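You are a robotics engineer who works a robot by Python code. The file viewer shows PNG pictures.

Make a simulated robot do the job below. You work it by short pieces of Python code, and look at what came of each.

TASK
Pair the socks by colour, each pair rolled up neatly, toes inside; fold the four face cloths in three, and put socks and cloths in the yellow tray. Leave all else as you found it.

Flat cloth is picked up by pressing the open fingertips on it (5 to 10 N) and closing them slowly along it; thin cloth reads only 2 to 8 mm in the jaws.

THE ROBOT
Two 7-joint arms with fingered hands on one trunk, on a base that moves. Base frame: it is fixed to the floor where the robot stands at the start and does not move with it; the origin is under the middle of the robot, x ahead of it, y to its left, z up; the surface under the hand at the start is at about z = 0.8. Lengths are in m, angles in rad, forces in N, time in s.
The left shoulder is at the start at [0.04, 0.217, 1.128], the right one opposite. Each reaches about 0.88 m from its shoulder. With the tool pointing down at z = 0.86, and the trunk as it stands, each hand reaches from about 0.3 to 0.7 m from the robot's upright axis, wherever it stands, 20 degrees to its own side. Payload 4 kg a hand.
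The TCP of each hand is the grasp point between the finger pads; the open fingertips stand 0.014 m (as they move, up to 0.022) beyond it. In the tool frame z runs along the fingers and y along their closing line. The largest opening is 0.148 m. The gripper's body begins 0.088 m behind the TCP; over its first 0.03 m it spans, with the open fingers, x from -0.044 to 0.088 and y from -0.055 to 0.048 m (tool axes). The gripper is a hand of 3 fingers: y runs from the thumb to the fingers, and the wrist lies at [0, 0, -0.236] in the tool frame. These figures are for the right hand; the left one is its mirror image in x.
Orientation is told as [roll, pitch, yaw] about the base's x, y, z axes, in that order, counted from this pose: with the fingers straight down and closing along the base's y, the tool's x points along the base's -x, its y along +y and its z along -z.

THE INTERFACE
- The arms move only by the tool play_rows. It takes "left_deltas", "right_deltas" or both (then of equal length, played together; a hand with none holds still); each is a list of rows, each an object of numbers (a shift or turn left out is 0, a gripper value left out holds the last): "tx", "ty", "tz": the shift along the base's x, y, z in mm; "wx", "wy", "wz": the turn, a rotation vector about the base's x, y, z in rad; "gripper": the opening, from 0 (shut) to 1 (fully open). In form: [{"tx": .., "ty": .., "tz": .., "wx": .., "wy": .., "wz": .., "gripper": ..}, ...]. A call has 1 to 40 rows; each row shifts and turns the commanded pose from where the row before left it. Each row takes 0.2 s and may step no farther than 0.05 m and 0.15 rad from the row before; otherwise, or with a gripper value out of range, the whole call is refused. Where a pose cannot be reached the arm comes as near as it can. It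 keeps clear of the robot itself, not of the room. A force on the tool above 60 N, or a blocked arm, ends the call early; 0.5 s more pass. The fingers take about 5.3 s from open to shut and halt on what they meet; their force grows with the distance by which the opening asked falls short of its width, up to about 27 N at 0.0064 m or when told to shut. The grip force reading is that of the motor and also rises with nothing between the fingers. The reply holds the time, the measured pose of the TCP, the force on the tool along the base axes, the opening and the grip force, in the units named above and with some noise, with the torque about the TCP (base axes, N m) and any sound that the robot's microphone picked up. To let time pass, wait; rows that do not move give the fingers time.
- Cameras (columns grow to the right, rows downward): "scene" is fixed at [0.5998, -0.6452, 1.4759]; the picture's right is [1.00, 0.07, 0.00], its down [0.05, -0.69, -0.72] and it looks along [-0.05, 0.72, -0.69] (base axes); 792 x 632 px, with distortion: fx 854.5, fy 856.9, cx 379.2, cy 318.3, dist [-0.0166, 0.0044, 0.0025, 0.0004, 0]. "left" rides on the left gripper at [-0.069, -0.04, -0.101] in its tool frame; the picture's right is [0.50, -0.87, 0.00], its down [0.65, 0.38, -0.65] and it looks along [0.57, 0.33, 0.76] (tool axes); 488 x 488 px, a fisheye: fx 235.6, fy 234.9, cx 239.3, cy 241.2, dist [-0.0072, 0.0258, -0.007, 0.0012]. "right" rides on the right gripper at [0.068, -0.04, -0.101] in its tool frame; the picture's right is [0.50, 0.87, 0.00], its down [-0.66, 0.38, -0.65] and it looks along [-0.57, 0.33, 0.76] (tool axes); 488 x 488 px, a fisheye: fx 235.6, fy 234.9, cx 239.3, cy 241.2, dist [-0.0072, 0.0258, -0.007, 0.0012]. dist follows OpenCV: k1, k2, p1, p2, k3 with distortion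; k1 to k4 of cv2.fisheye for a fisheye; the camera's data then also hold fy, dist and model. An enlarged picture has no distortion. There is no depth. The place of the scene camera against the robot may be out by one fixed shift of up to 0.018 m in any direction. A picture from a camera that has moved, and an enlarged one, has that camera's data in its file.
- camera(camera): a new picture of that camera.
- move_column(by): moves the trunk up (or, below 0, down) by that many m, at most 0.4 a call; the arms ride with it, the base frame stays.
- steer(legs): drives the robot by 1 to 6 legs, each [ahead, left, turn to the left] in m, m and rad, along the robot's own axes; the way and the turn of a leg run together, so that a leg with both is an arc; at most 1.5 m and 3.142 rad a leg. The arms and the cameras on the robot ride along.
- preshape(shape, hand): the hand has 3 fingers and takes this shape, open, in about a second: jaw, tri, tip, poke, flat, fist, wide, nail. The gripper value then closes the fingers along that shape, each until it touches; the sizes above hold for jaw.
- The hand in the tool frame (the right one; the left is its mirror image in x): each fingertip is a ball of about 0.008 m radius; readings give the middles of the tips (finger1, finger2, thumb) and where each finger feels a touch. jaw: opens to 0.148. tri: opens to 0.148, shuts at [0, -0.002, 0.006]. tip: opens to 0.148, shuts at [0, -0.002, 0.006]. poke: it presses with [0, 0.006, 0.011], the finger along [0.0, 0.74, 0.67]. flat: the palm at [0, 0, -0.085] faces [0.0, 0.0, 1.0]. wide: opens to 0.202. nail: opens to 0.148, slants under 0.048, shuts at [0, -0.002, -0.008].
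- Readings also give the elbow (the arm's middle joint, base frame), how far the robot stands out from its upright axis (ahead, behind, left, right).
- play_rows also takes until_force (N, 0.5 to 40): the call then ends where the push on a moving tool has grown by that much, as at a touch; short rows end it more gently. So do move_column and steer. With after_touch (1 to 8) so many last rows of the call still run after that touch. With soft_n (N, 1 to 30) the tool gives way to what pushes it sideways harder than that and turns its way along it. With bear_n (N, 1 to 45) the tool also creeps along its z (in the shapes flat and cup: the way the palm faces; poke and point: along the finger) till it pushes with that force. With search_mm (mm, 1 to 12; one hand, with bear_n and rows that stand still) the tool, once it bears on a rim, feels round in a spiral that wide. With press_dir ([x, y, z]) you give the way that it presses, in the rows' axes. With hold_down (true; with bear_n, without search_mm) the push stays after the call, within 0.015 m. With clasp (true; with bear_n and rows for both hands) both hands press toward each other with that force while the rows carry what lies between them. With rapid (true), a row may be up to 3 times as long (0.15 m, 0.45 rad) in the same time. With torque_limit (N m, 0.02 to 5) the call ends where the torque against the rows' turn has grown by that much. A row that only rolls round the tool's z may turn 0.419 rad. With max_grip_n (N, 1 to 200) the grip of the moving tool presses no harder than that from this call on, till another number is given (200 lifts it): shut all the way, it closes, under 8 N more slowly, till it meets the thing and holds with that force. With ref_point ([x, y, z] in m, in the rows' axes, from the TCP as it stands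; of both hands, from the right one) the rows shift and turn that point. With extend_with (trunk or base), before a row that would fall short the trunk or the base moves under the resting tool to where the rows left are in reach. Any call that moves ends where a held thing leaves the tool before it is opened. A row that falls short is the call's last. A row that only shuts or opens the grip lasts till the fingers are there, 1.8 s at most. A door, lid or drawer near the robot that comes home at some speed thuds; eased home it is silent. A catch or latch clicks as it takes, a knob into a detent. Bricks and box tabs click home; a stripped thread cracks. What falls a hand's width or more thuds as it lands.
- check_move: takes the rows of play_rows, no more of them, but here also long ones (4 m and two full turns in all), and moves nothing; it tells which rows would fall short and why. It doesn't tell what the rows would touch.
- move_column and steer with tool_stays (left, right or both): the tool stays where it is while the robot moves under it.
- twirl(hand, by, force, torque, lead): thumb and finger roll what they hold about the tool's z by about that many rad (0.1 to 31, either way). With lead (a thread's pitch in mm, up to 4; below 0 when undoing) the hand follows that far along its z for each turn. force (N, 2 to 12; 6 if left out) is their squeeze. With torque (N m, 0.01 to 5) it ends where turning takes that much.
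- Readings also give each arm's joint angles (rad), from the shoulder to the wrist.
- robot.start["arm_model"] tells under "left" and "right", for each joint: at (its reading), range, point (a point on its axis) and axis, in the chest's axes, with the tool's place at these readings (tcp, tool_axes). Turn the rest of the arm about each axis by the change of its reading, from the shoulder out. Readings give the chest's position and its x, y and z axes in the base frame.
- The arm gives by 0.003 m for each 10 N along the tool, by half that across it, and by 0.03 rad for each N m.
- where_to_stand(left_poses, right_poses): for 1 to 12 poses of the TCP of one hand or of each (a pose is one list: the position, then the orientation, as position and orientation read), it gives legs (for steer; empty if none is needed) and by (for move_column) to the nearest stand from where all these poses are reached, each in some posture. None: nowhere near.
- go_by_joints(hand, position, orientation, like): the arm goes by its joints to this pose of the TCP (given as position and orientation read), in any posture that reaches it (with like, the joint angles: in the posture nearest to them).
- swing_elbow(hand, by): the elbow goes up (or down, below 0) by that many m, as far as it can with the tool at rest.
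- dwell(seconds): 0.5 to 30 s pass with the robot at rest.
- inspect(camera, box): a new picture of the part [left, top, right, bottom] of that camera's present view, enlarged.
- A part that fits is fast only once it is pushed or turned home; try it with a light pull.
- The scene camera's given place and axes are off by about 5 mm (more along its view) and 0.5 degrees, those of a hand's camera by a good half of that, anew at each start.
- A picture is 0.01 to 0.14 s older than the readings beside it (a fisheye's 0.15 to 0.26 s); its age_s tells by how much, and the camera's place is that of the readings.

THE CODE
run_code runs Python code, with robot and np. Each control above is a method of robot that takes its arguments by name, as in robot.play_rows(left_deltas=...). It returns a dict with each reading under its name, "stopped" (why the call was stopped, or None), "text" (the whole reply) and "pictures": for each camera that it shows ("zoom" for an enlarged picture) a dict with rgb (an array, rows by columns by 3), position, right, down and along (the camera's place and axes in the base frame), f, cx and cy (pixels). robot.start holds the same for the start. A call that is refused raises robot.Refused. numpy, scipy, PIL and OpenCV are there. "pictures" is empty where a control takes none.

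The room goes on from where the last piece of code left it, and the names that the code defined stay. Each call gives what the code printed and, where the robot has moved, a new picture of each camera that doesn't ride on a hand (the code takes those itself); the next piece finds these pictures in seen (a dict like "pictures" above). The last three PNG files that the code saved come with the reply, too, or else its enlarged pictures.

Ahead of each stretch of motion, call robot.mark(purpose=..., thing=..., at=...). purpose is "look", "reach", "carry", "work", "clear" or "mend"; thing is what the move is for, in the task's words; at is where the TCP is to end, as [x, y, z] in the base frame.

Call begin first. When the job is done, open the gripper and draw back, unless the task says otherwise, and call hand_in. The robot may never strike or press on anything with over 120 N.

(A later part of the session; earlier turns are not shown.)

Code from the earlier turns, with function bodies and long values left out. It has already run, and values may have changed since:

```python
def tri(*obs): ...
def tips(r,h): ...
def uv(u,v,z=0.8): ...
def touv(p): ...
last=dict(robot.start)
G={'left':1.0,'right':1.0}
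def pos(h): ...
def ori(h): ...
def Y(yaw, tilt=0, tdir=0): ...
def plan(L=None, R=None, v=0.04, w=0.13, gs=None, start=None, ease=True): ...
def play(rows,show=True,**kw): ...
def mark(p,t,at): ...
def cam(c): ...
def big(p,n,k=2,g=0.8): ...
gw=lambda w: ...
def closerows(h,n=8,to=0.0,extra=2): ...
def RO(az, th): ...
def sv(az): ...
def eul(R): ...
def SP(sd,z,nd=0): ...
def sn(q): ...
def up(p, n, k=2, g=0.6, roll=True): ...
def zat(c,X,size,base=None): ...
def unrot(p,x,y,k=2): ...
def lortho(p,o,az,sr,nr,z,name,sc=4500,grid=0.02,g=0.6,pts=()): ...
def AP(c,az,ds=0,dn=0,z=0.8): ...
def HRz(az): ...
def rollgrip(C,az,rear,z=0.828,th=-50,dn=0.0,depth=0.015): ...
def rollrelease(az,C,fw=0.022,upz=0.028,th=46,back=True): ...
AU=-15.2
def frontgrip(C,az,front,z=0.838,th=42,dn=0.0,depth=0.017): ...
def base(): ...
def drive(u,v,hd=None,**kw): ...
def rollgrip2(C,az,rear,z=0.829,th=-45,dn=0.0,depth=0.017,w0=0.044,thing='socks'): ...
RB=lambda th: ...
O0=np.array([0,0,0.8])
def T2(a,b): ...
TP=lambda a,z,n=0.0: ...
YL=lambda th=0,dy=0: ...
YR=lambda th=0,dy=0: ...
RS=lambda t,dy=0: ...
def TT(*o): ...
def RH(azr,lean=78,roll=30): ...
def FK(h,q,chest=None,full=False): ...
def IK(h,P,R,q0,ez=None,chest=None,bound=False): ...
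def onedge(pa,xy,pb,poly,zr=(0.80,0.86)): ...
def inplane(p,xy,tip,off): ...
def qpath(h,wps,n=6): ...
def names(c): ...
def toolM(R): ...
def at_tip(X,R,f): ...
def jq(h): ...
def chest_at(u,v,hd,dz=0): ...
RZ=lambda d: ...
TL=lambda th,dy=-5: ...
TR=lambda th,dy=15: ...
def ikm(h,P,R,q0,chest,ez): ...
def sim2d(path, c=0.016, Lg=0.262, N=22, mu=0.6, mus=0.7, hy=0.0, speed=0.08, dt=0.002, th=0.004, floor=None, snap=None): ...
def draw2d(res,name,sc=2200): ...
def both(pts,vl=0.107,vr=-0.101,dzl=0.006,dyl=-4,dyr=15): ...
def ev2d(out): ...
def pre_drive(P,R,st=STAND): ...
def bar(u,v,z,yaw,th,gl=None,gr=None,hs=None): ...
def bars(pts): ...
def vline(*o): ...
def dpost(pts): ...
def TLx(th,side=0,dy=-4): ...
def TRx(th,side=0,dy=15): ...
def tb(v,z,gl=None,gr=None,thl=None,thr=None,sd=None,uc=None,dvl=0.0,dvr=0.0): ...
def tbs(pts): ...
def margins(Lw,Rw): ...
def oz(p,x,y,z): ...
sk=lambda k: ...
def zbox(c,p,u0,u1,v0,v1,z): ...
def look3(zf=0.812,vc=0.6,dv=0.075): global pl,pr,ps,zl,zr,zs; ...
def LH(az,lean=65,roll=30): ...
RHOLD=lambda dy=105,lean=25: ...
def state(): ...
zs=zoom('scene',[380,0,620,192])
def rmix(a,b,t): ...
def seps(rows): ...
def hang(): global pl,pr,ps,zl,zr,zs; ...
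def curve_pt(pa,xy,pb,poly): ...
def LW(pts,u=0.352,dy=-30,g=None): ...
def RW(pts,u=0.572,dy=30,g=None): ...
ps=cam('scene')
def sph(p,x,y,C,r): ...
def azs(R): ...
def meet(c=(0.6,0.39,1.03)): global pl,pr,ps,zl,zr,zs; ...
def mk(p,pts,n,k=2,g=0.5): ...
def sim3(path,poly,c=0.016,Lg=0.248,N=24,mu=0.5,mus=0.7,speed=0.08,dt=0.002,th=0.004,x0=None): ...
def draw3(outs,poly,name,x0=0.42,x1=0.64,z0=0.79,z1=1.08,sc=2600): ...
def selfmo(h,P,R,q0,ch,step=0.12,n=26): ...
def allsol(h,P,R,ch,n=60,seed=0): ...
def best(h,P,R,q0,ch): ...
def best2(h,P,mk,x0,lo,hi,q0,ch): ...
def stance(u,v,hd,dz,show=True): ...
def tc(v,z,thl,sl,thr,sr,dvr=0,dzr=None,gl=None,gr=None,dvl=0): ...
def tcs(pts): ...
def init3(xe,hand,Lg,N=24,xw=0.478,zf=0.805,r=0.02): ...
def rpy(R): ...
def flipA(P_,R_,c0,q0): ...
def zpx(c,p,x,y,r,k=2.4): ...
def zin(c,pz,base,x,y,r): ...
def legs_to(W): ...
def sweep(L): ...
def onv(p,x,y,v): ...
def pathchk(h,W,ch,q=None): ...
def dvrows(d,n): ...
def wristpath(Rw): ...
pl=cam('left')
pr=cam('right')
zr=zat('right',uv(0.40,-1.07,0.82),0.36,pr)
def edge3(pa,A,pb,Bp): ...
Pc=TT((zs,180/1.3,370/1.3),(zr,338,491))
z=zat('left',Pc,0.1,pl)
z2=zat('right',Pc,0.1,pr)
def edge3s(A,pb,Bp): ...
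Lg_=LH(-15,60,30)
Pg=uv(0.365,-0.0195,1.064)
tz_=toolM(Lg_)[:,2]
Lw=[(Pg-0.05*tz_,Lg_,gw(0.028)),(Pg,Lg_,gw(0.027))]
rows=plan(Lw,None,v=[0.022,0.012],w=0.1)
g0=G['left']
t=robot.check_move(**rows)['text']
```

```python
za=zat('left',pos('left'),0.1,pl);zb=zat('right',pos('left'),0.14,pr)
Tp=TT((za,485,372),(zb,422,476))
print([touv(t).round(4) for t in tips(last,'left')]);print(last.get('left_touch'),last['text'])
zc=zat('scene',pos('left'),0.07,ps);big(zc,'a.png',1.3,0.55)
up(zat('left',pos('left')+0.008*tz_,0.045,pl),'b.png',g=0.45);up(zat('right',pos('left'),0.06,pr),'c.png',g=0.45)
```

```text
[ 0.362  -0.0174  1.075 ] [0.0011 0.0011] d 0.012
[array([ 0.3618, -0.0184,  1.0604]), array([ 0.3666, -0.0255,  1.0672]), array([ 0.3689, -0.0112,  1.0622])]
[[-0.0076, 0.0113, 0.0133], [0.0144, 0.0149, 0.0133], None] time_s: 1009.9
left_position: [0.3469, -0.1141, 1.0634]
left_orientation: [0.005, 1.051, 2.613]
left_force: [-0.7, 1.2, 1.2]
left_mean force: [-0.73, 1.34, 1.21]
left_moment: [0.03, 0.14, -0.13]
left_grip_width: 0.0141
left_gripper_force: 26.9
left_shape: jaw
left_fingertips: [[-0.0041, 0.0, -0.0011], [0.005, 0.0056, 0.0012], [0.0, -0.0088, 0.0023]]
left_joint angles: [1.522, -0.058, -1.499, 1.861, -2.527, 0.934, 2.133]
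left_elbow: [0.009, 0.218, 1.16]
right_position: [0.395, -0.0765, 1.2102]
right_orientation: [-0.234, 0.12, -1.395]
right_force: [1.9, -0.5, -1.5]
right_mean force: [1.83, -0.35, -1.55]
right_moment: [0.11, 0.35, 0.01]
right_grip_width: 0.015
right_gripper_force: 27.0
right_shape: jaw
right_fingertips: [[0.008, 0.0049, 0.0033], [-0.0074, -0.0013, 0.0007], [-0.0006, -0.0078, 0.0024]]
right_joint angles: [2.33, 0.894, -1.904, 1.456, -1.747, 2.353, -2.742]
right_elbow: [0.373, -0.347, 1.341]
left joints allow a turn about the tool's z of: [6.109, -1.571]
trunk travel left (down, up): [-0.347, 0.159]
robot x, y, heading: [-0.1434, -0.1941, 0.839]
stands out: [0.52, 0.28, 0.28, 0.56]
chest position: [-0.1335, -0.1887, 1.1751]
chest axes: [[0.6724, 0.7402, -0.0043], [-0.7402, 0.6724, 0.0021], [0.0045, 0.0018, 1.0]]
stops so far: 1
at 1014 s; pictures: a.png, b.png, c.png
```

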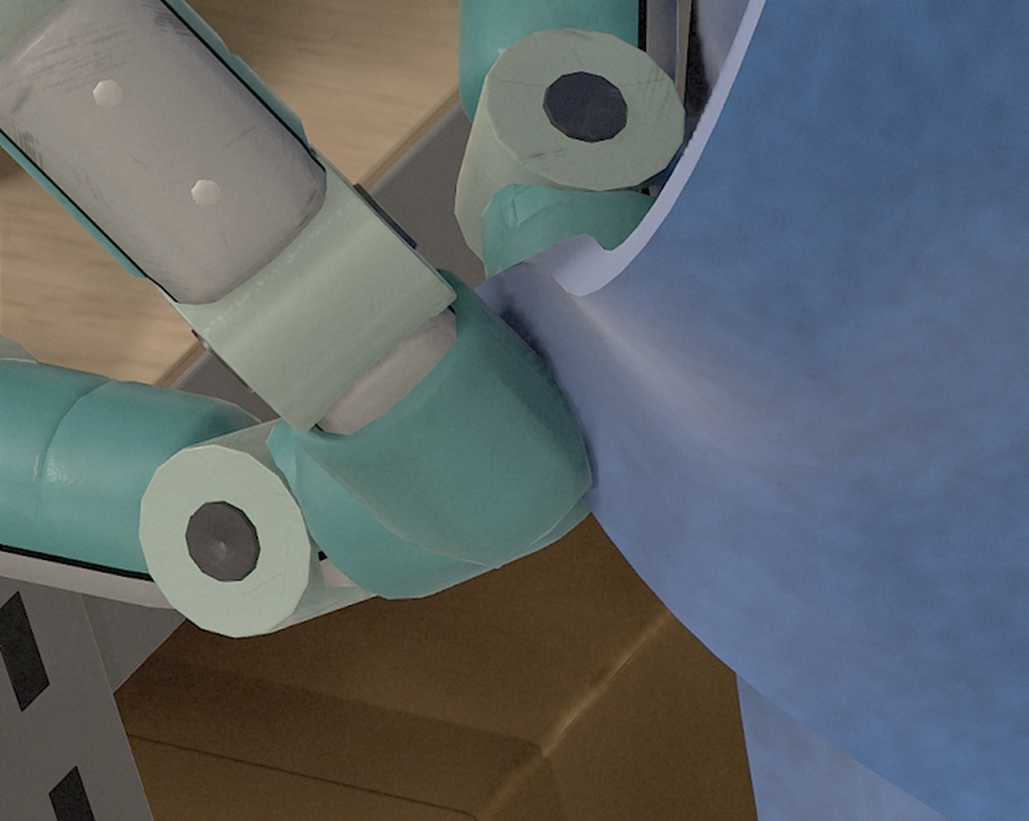

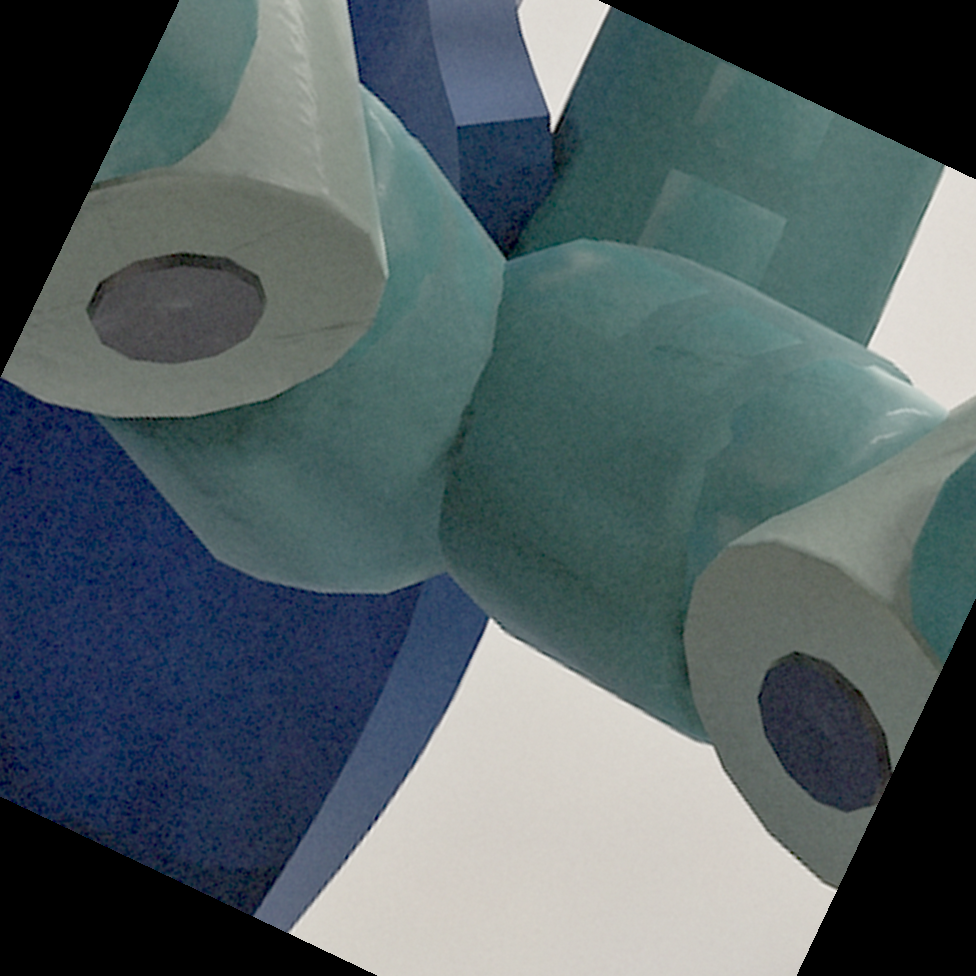

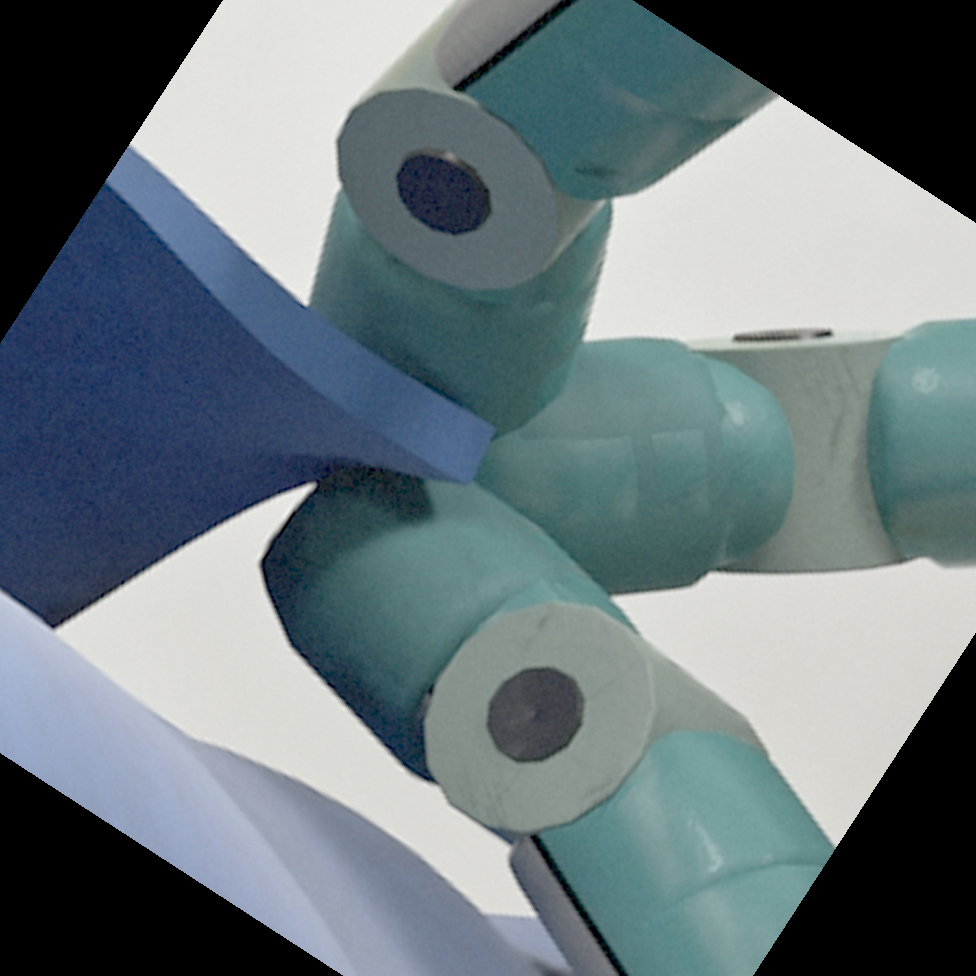

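```python
mark('mend','light-blue face cloth',pos('left'))
r=play({'left_deltas':[dict(gripper=gw(0.028)),{},{},{},{}]})
pl=cam('left');pr=cam('right');ps=cam('scene')
za=zat('left',pos('left'),0.1,pl);zb=zat('right',pos('left'),0.1,pr);zc=zat('scene',pos('left'),0.1,ps)
big(zc,'a.png',1.3,0.55);up(za,'b.png',g=0.45);up(zb,'c.png',g=0.45)
print([touv(t).round(4) for t in tips(last,'left')])
```

```text
t=1015.8 stop=None
 l p=[0.3469, -0.1142, 1.0634] o=[0.0, 1.05, 2.61] F=[-0.7, 1.5, 1.4] w=0.0287 gf=0.0
 r p=[0.395, -0.0765, 1.2102] o=[-0.23, 0.12, -1.4] F=[2.0, -0.4, -1.6] w=0.0150 gf=26.1 | left joints allow a turn about the tool's z of: [6.109, -1.571] ; stops so far: 1
[array([ 0.3571, -0.0273,  1.0442]), array([ 0.3762, -0.0337,  1.0774]), array([ 3.766e-01, -1.000e-04,  1.060e+00])]
at 1018 s; pictures: scene, a.png, b.png, c.png
```

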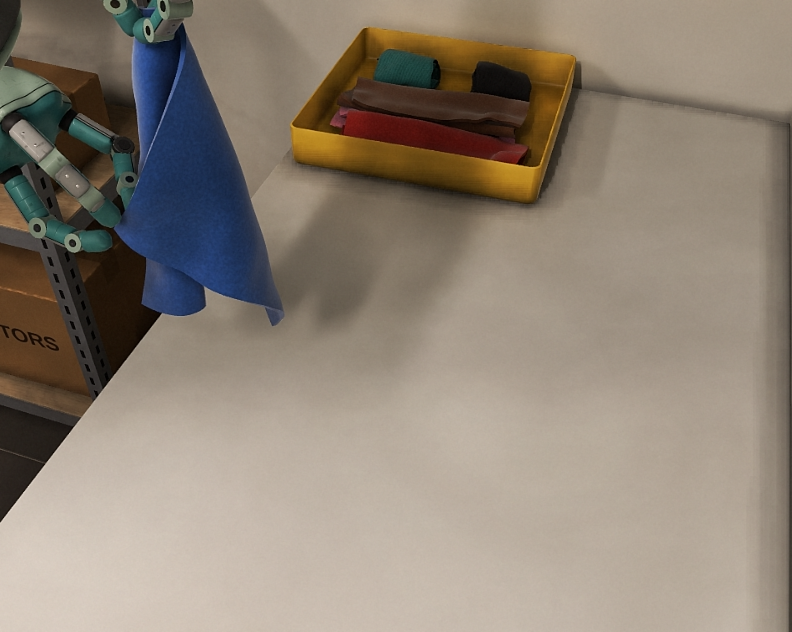

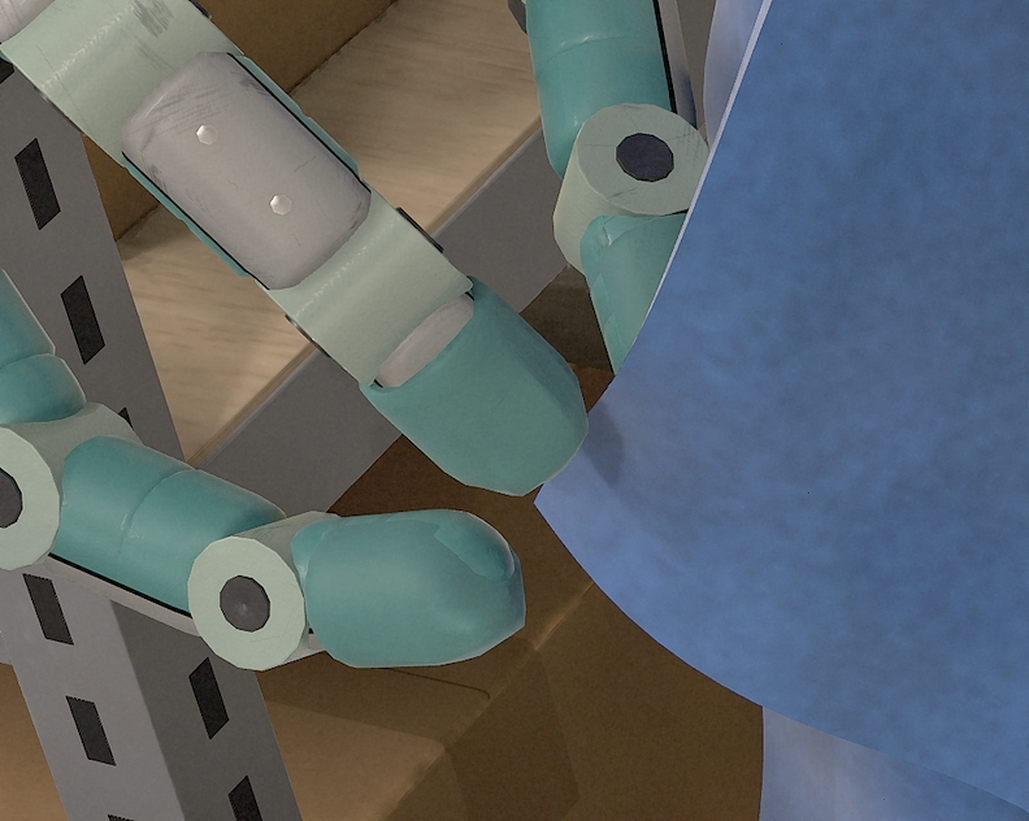

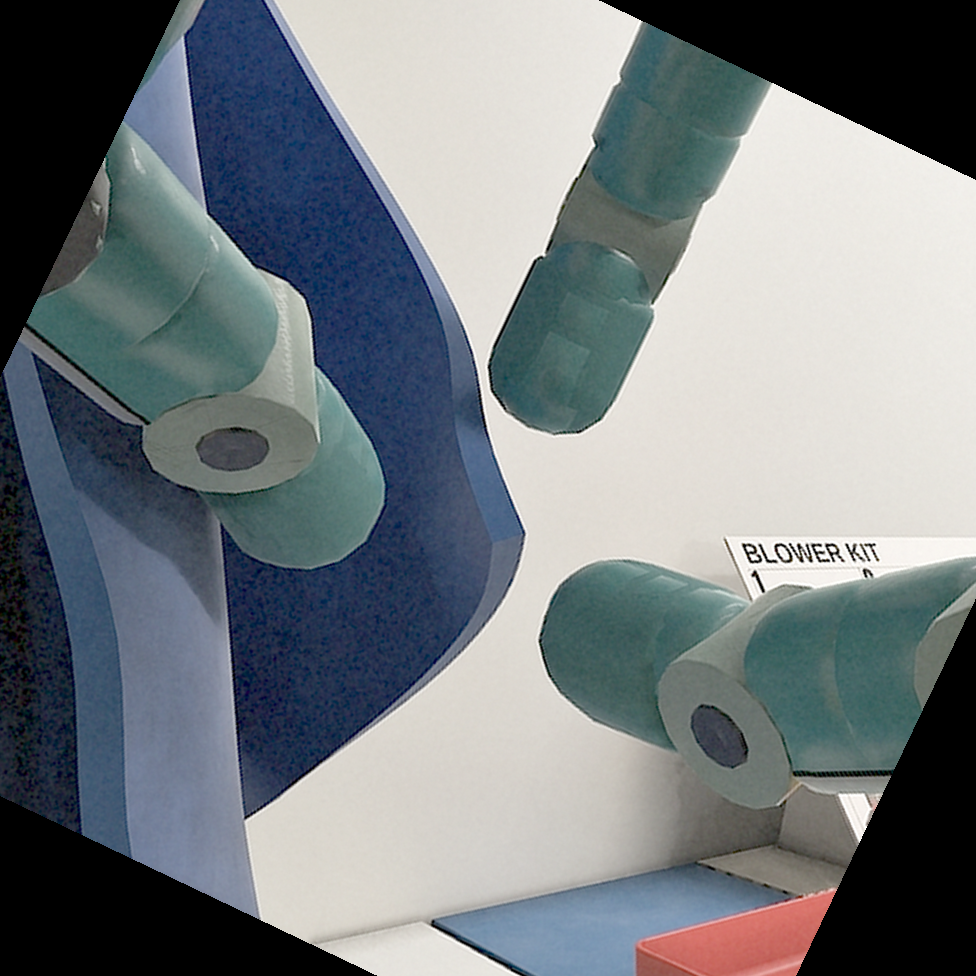

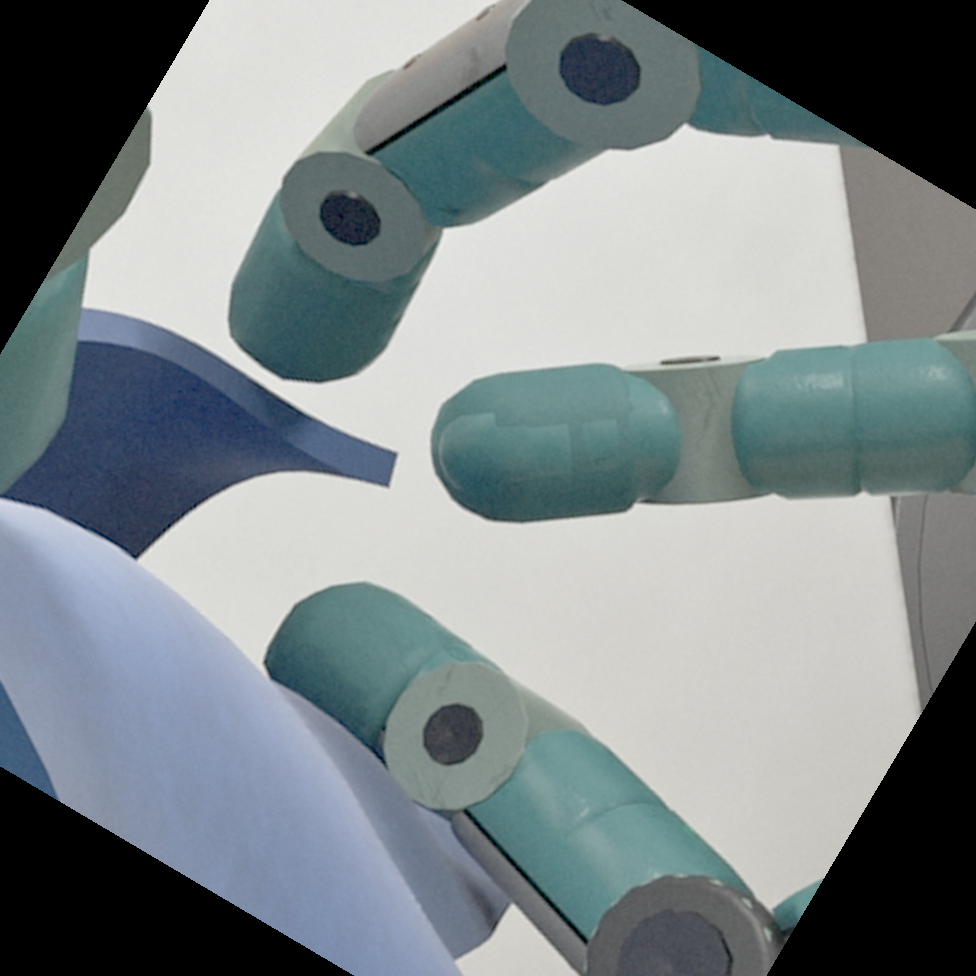

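```python
Pc=TT((za,508,538),(zb,393,470),(zc,535/1.3,500/1.3))
Lg_=LH(-8,60,30);Pg=uv(0.377,-0.031,1.060)
mark('mend','light-blue face cloth',Pg)
rows=plan([(Pg,Lg_,gw(0.024))],None,v=0.006,w=0.05);rows['left_deltas']+=[{}]*2
r=play(rows)
def near():
    global pl,pr,ps,za,zb,zc
    pl=cam('left');pr=cam('right');ps=cam('scene')
    za=zat('left',pos('left'),0.1,pl);zb=zat('right',pos('left'),0.1,pr);zc=zat('scene',pos('left'),0.1,ps)
    big(zc,'a.png',1.3,0.55);up(za,'b.png',g=0.45);up(zb,'c.png',g=0.45)
    print([touv(t).round(4) for t in tips(last,'left')])
near()
```

```text
[ 0.3681 -0.0245  1.0558] [0.0011 0.0009 0.0003] d 0.01
t=1019.9 stop=None
 l p=[0.3559, -0.1289, 1.0599] o=[-0.0, 1.05, 2.74] F=[-1.2, 1.2, 1.7] w=0.0251 gf=0.0
 r p=[0.395, -0.0764, 1.21] o=[-0.23, 0.12, -1.4] F=[2.1, -0.3, -0.6] w=0.0150 gf=27.6 | left joints allow a turn about the tool's z of: [6.283, -1.047] ; stops so far: 1
[array([ 0.3719, -0.0401,  1.0416]), array([ 0.3889, -0.0422,  1.0727]), array([ 0.385 , -0.0122,  1.0574])]
at 1020 s; pictures: scene, a.png, b.png, c.png
```

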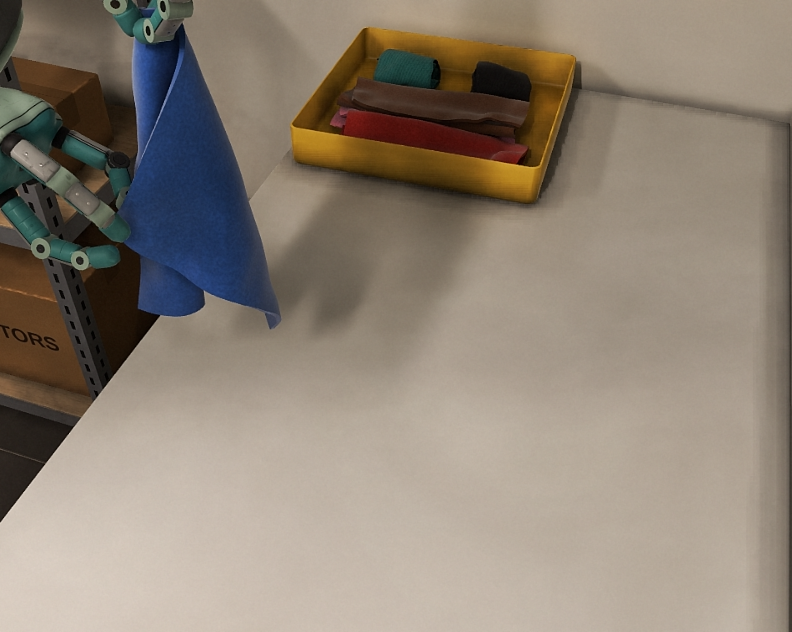

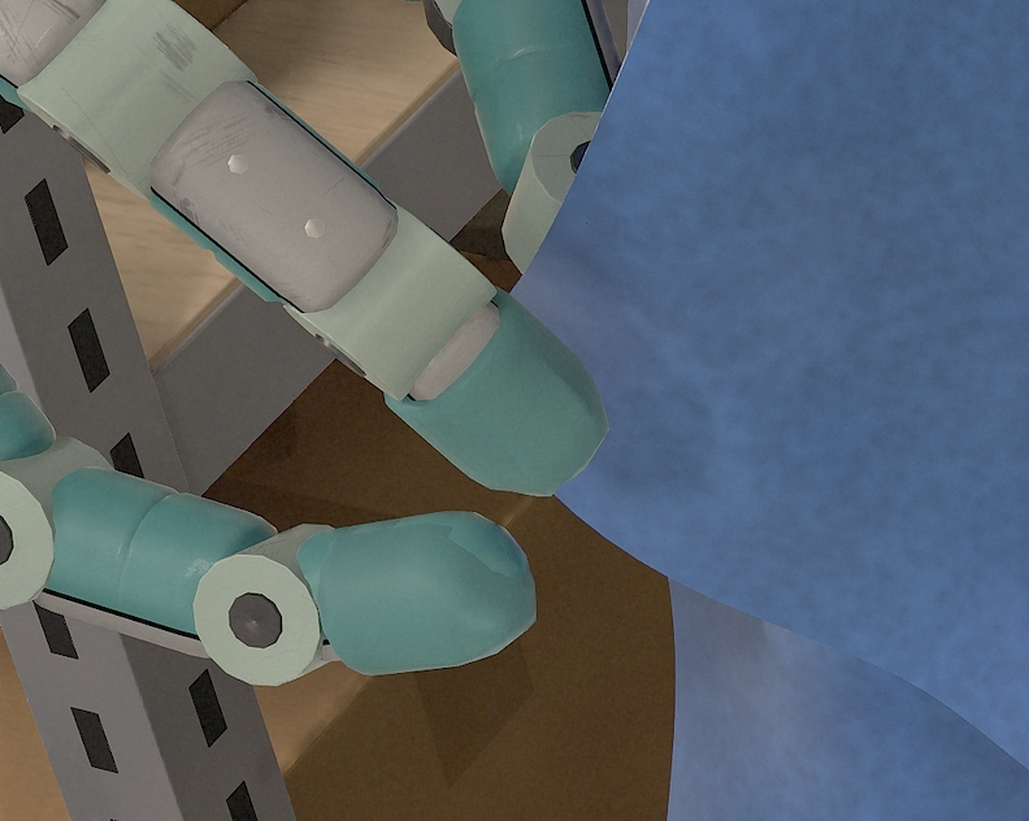

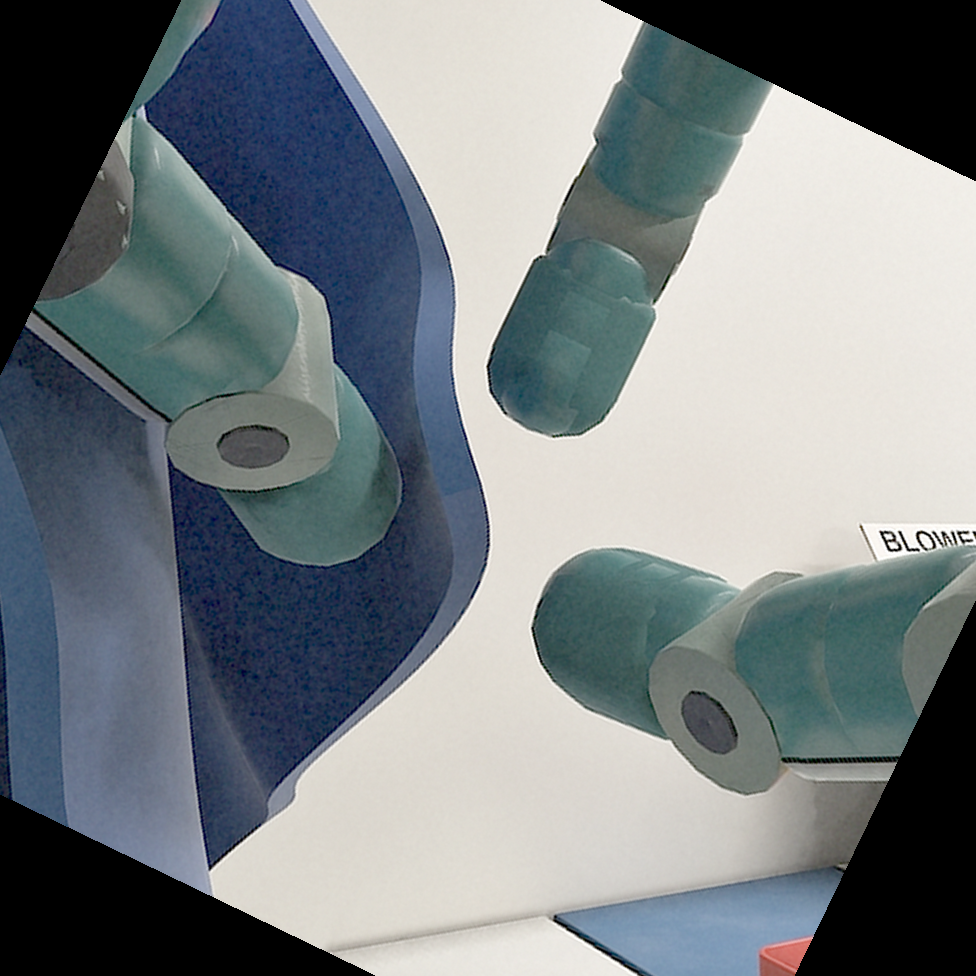

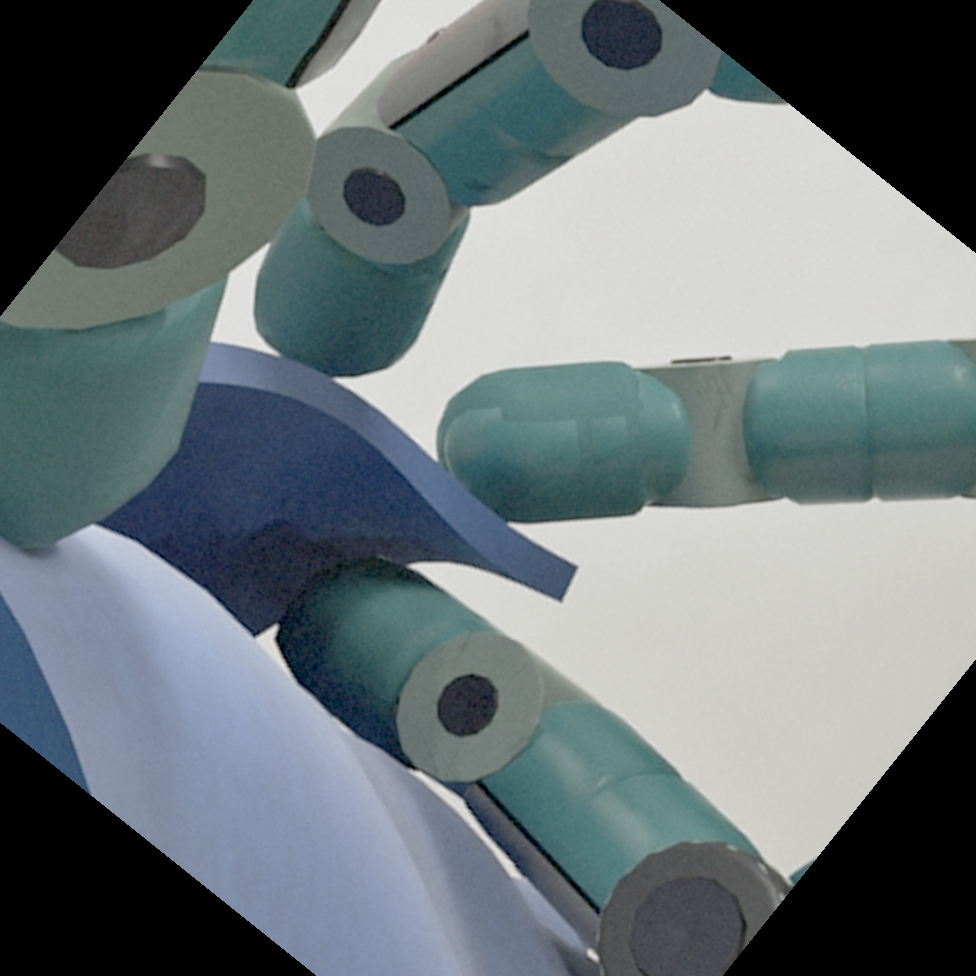

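```python
d=(uv(0.382,-0.028,1.061)-pos('left'))*1000/5
rows={'left_deltas':[dict(tx=float(d[0]),ty=float(d[1]),tz=float(d[2]),gripper=float(g)) for g in np.linspace(G['left'],0,6)[1:]]+[{}]*3}
mark('reach','light-blue face cloth',uv(0.382,-0.028,1.061))
r=play(rows);near()
```

```text
t=1021.9 stop=None
 l p=[0.3616, -0.128, 1.0614] o=[-0.0, 1.05, 2.74] F=[-1.7, 0.8, 1.3] w=0.0000 gf=27.3
 r p=[0.395, -0.0765, 1.2101] o=[-0.23, 0.12, -1.39] F=[1.9, -0.2, -0.5] w=0.0150 gf=27.2 | left joints allow a turn about the tool's z of: [6.283, -1.222] ; stops so far: 1
[array([ 0.385 , -0.0348,  1.0558]), array([ 0.3914, -0.0365,  1.0633]), array([ 0.3896, -0.021 ,  1.0586])]
at 1024 s; pictures: scene, a.png, b.png, c.png
```

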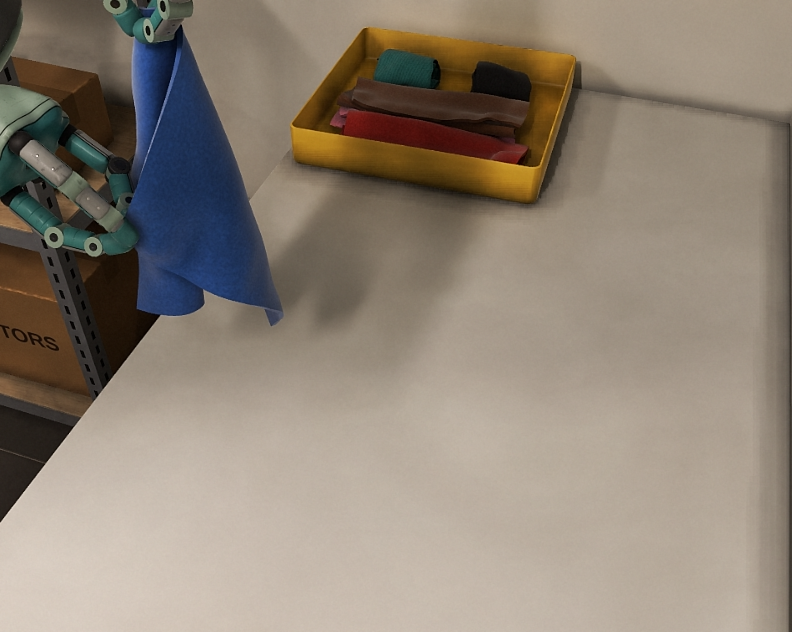

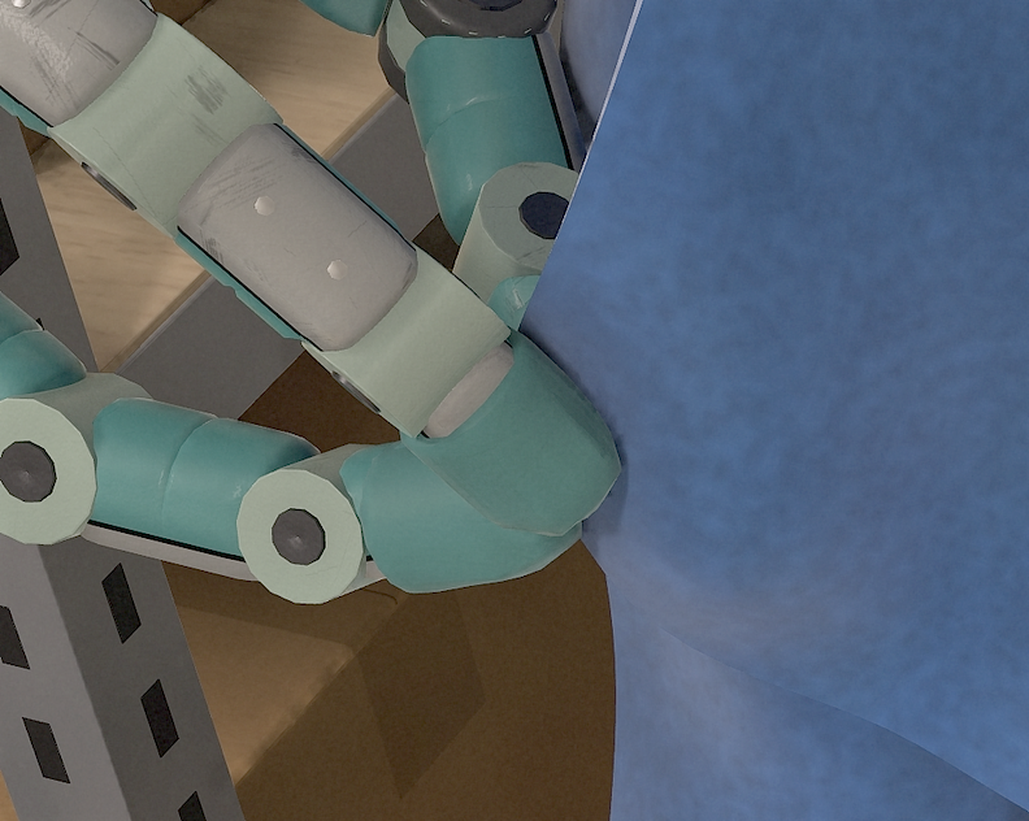

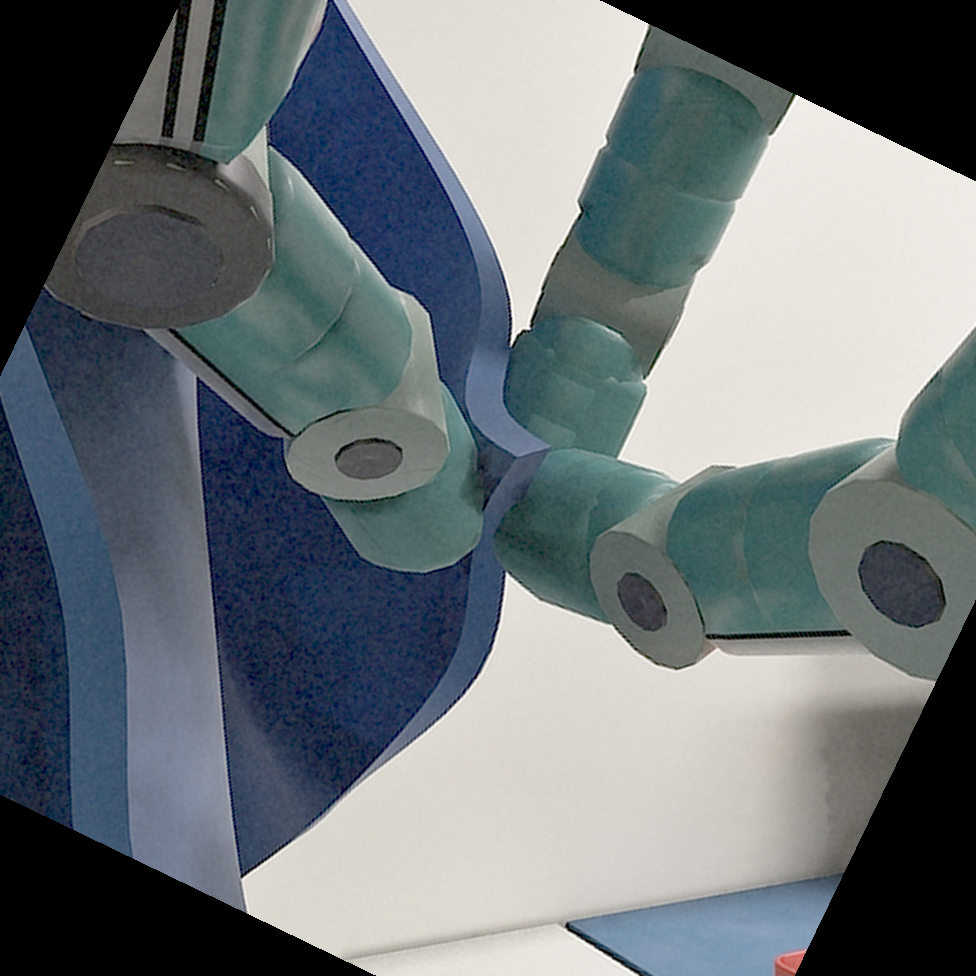

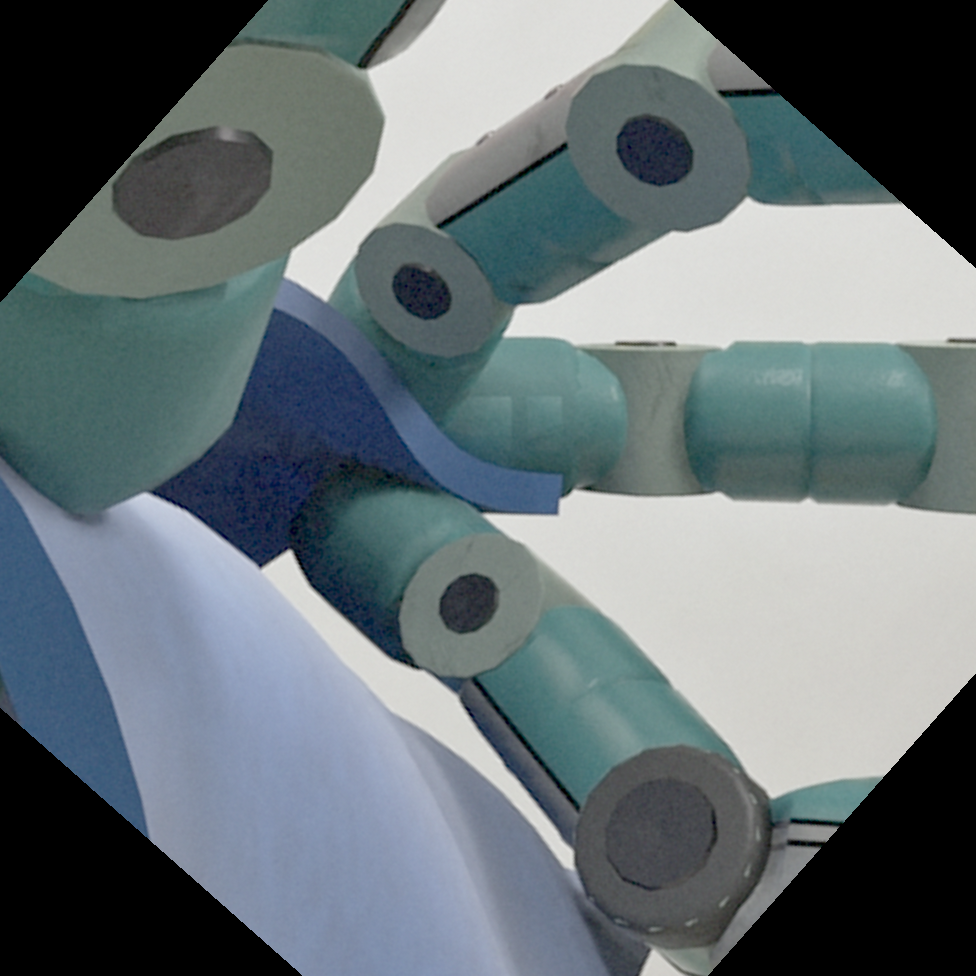

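```python
l0,r0=ori('left'),ori('right')
Le=TLx(-18,-8,-20);Re=TRx(-20,-14,-28)
def RR(t): 
    dy=236+(62-236)*t;tl=np.array([15*np.cos(np.radians(-2)),15*np.sin(np.radians(-2))])*(1-t)+np.array([-14,-20])*t
    return Y(44.8+dy,np.linalg.norm(tl),AU+np.degrees(np.arctan2(tl[1],tl[0])))
print((RR(1)*Re.inv()).magnitude())
Rp_=[(0.415,0.06,1.21),(0.44,0.11,1.20),(0.465,0.165,1.175),(0.48,0.21,1.145)]
rel=[(-0.068,-0.058,-0.146),(-0.128,-0.04,-0.118),(-0.178,-0.018,-0.062),(-0.2,0,0)]
ts=[0.25,0.52,0.78,1.0]
Rw=[(uv(*p),RR(t) if t<1 else Re,None) for p,t in zip(Rp_,ts)]
Lw=[(uv(*(np.array(p)+q)),rmix(l0,Le,t),None) for p,q,t in zip(Rp_,rel,[0.12,0.38,0.7,1])]
margins(Lw,Rw)
rows=plan(Lw,Rw,v=0.022,w=0.13);print(seps(rows).round(3));t=robot.check_move(**rows)['text'];print(t[:200])
if 'every row' in t:
    mark('work','light-blue face cloth',Lw[-1][0]);r=play(rows);robot.dwell(seconds=0.5);hang()
```

```text
0.042432651079091076
   l j5:0.31 d0.22 | j2:0.40 d0.21 | j2:0.38 d0.22 | j2:0.23 d0.27
   r j3:0.49 | j3:0.52 | j3:0.53 | j3:0.51
[0.161 0.163 0.164 0.166 0.168 0.17  0.172 0.173 0.174 0.175 0.176 0.177
 0.178 0.18  0.181 0.182 0.184 0.186 0.188 0.191 0.193 0.195 0.197 0.199
 0.2  ]
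every row is in reach
left fingertips at the last pose, as now bent (base frame): [[0.323, 0.126, 1.137], [0.332, 0.125, 1.138], [0.327, 0.14, 1.141]]
right fingertips at the last pose, as now bent (b
t=1029.3 stop=None
 l p=[0.3255, 0.1298, 1.1451] o=[-0.28, 0.19, 3.05] F=[-0.5, -0.3, 0.7] w=0.0000 gf=26.8
 r p=[0.5181, 0.0771, 1.1449] o=[-0.39, -0.15, 1.94] F=[2.2, -0.6, -0.2] w=0.0148 gf=27.4 | left joints allow a turn about the tool's z of: [4.363, -1.745] ; right joints allow a turn about the tool's z of: [2.793, -3.665] ; stops so far: 1
L [0.28  0.211 1.145] R [0.48  0.21  1.145] post 0.275 [ 2.1  -0.18 -1.74  1.09 -1.89  1.81  1.34] [ 1.89  0.72 -1.5   1.37 -2.31  1.94  0.5 ]
at 1034 s; pictures: scene, a.png, b.png, c.png
```

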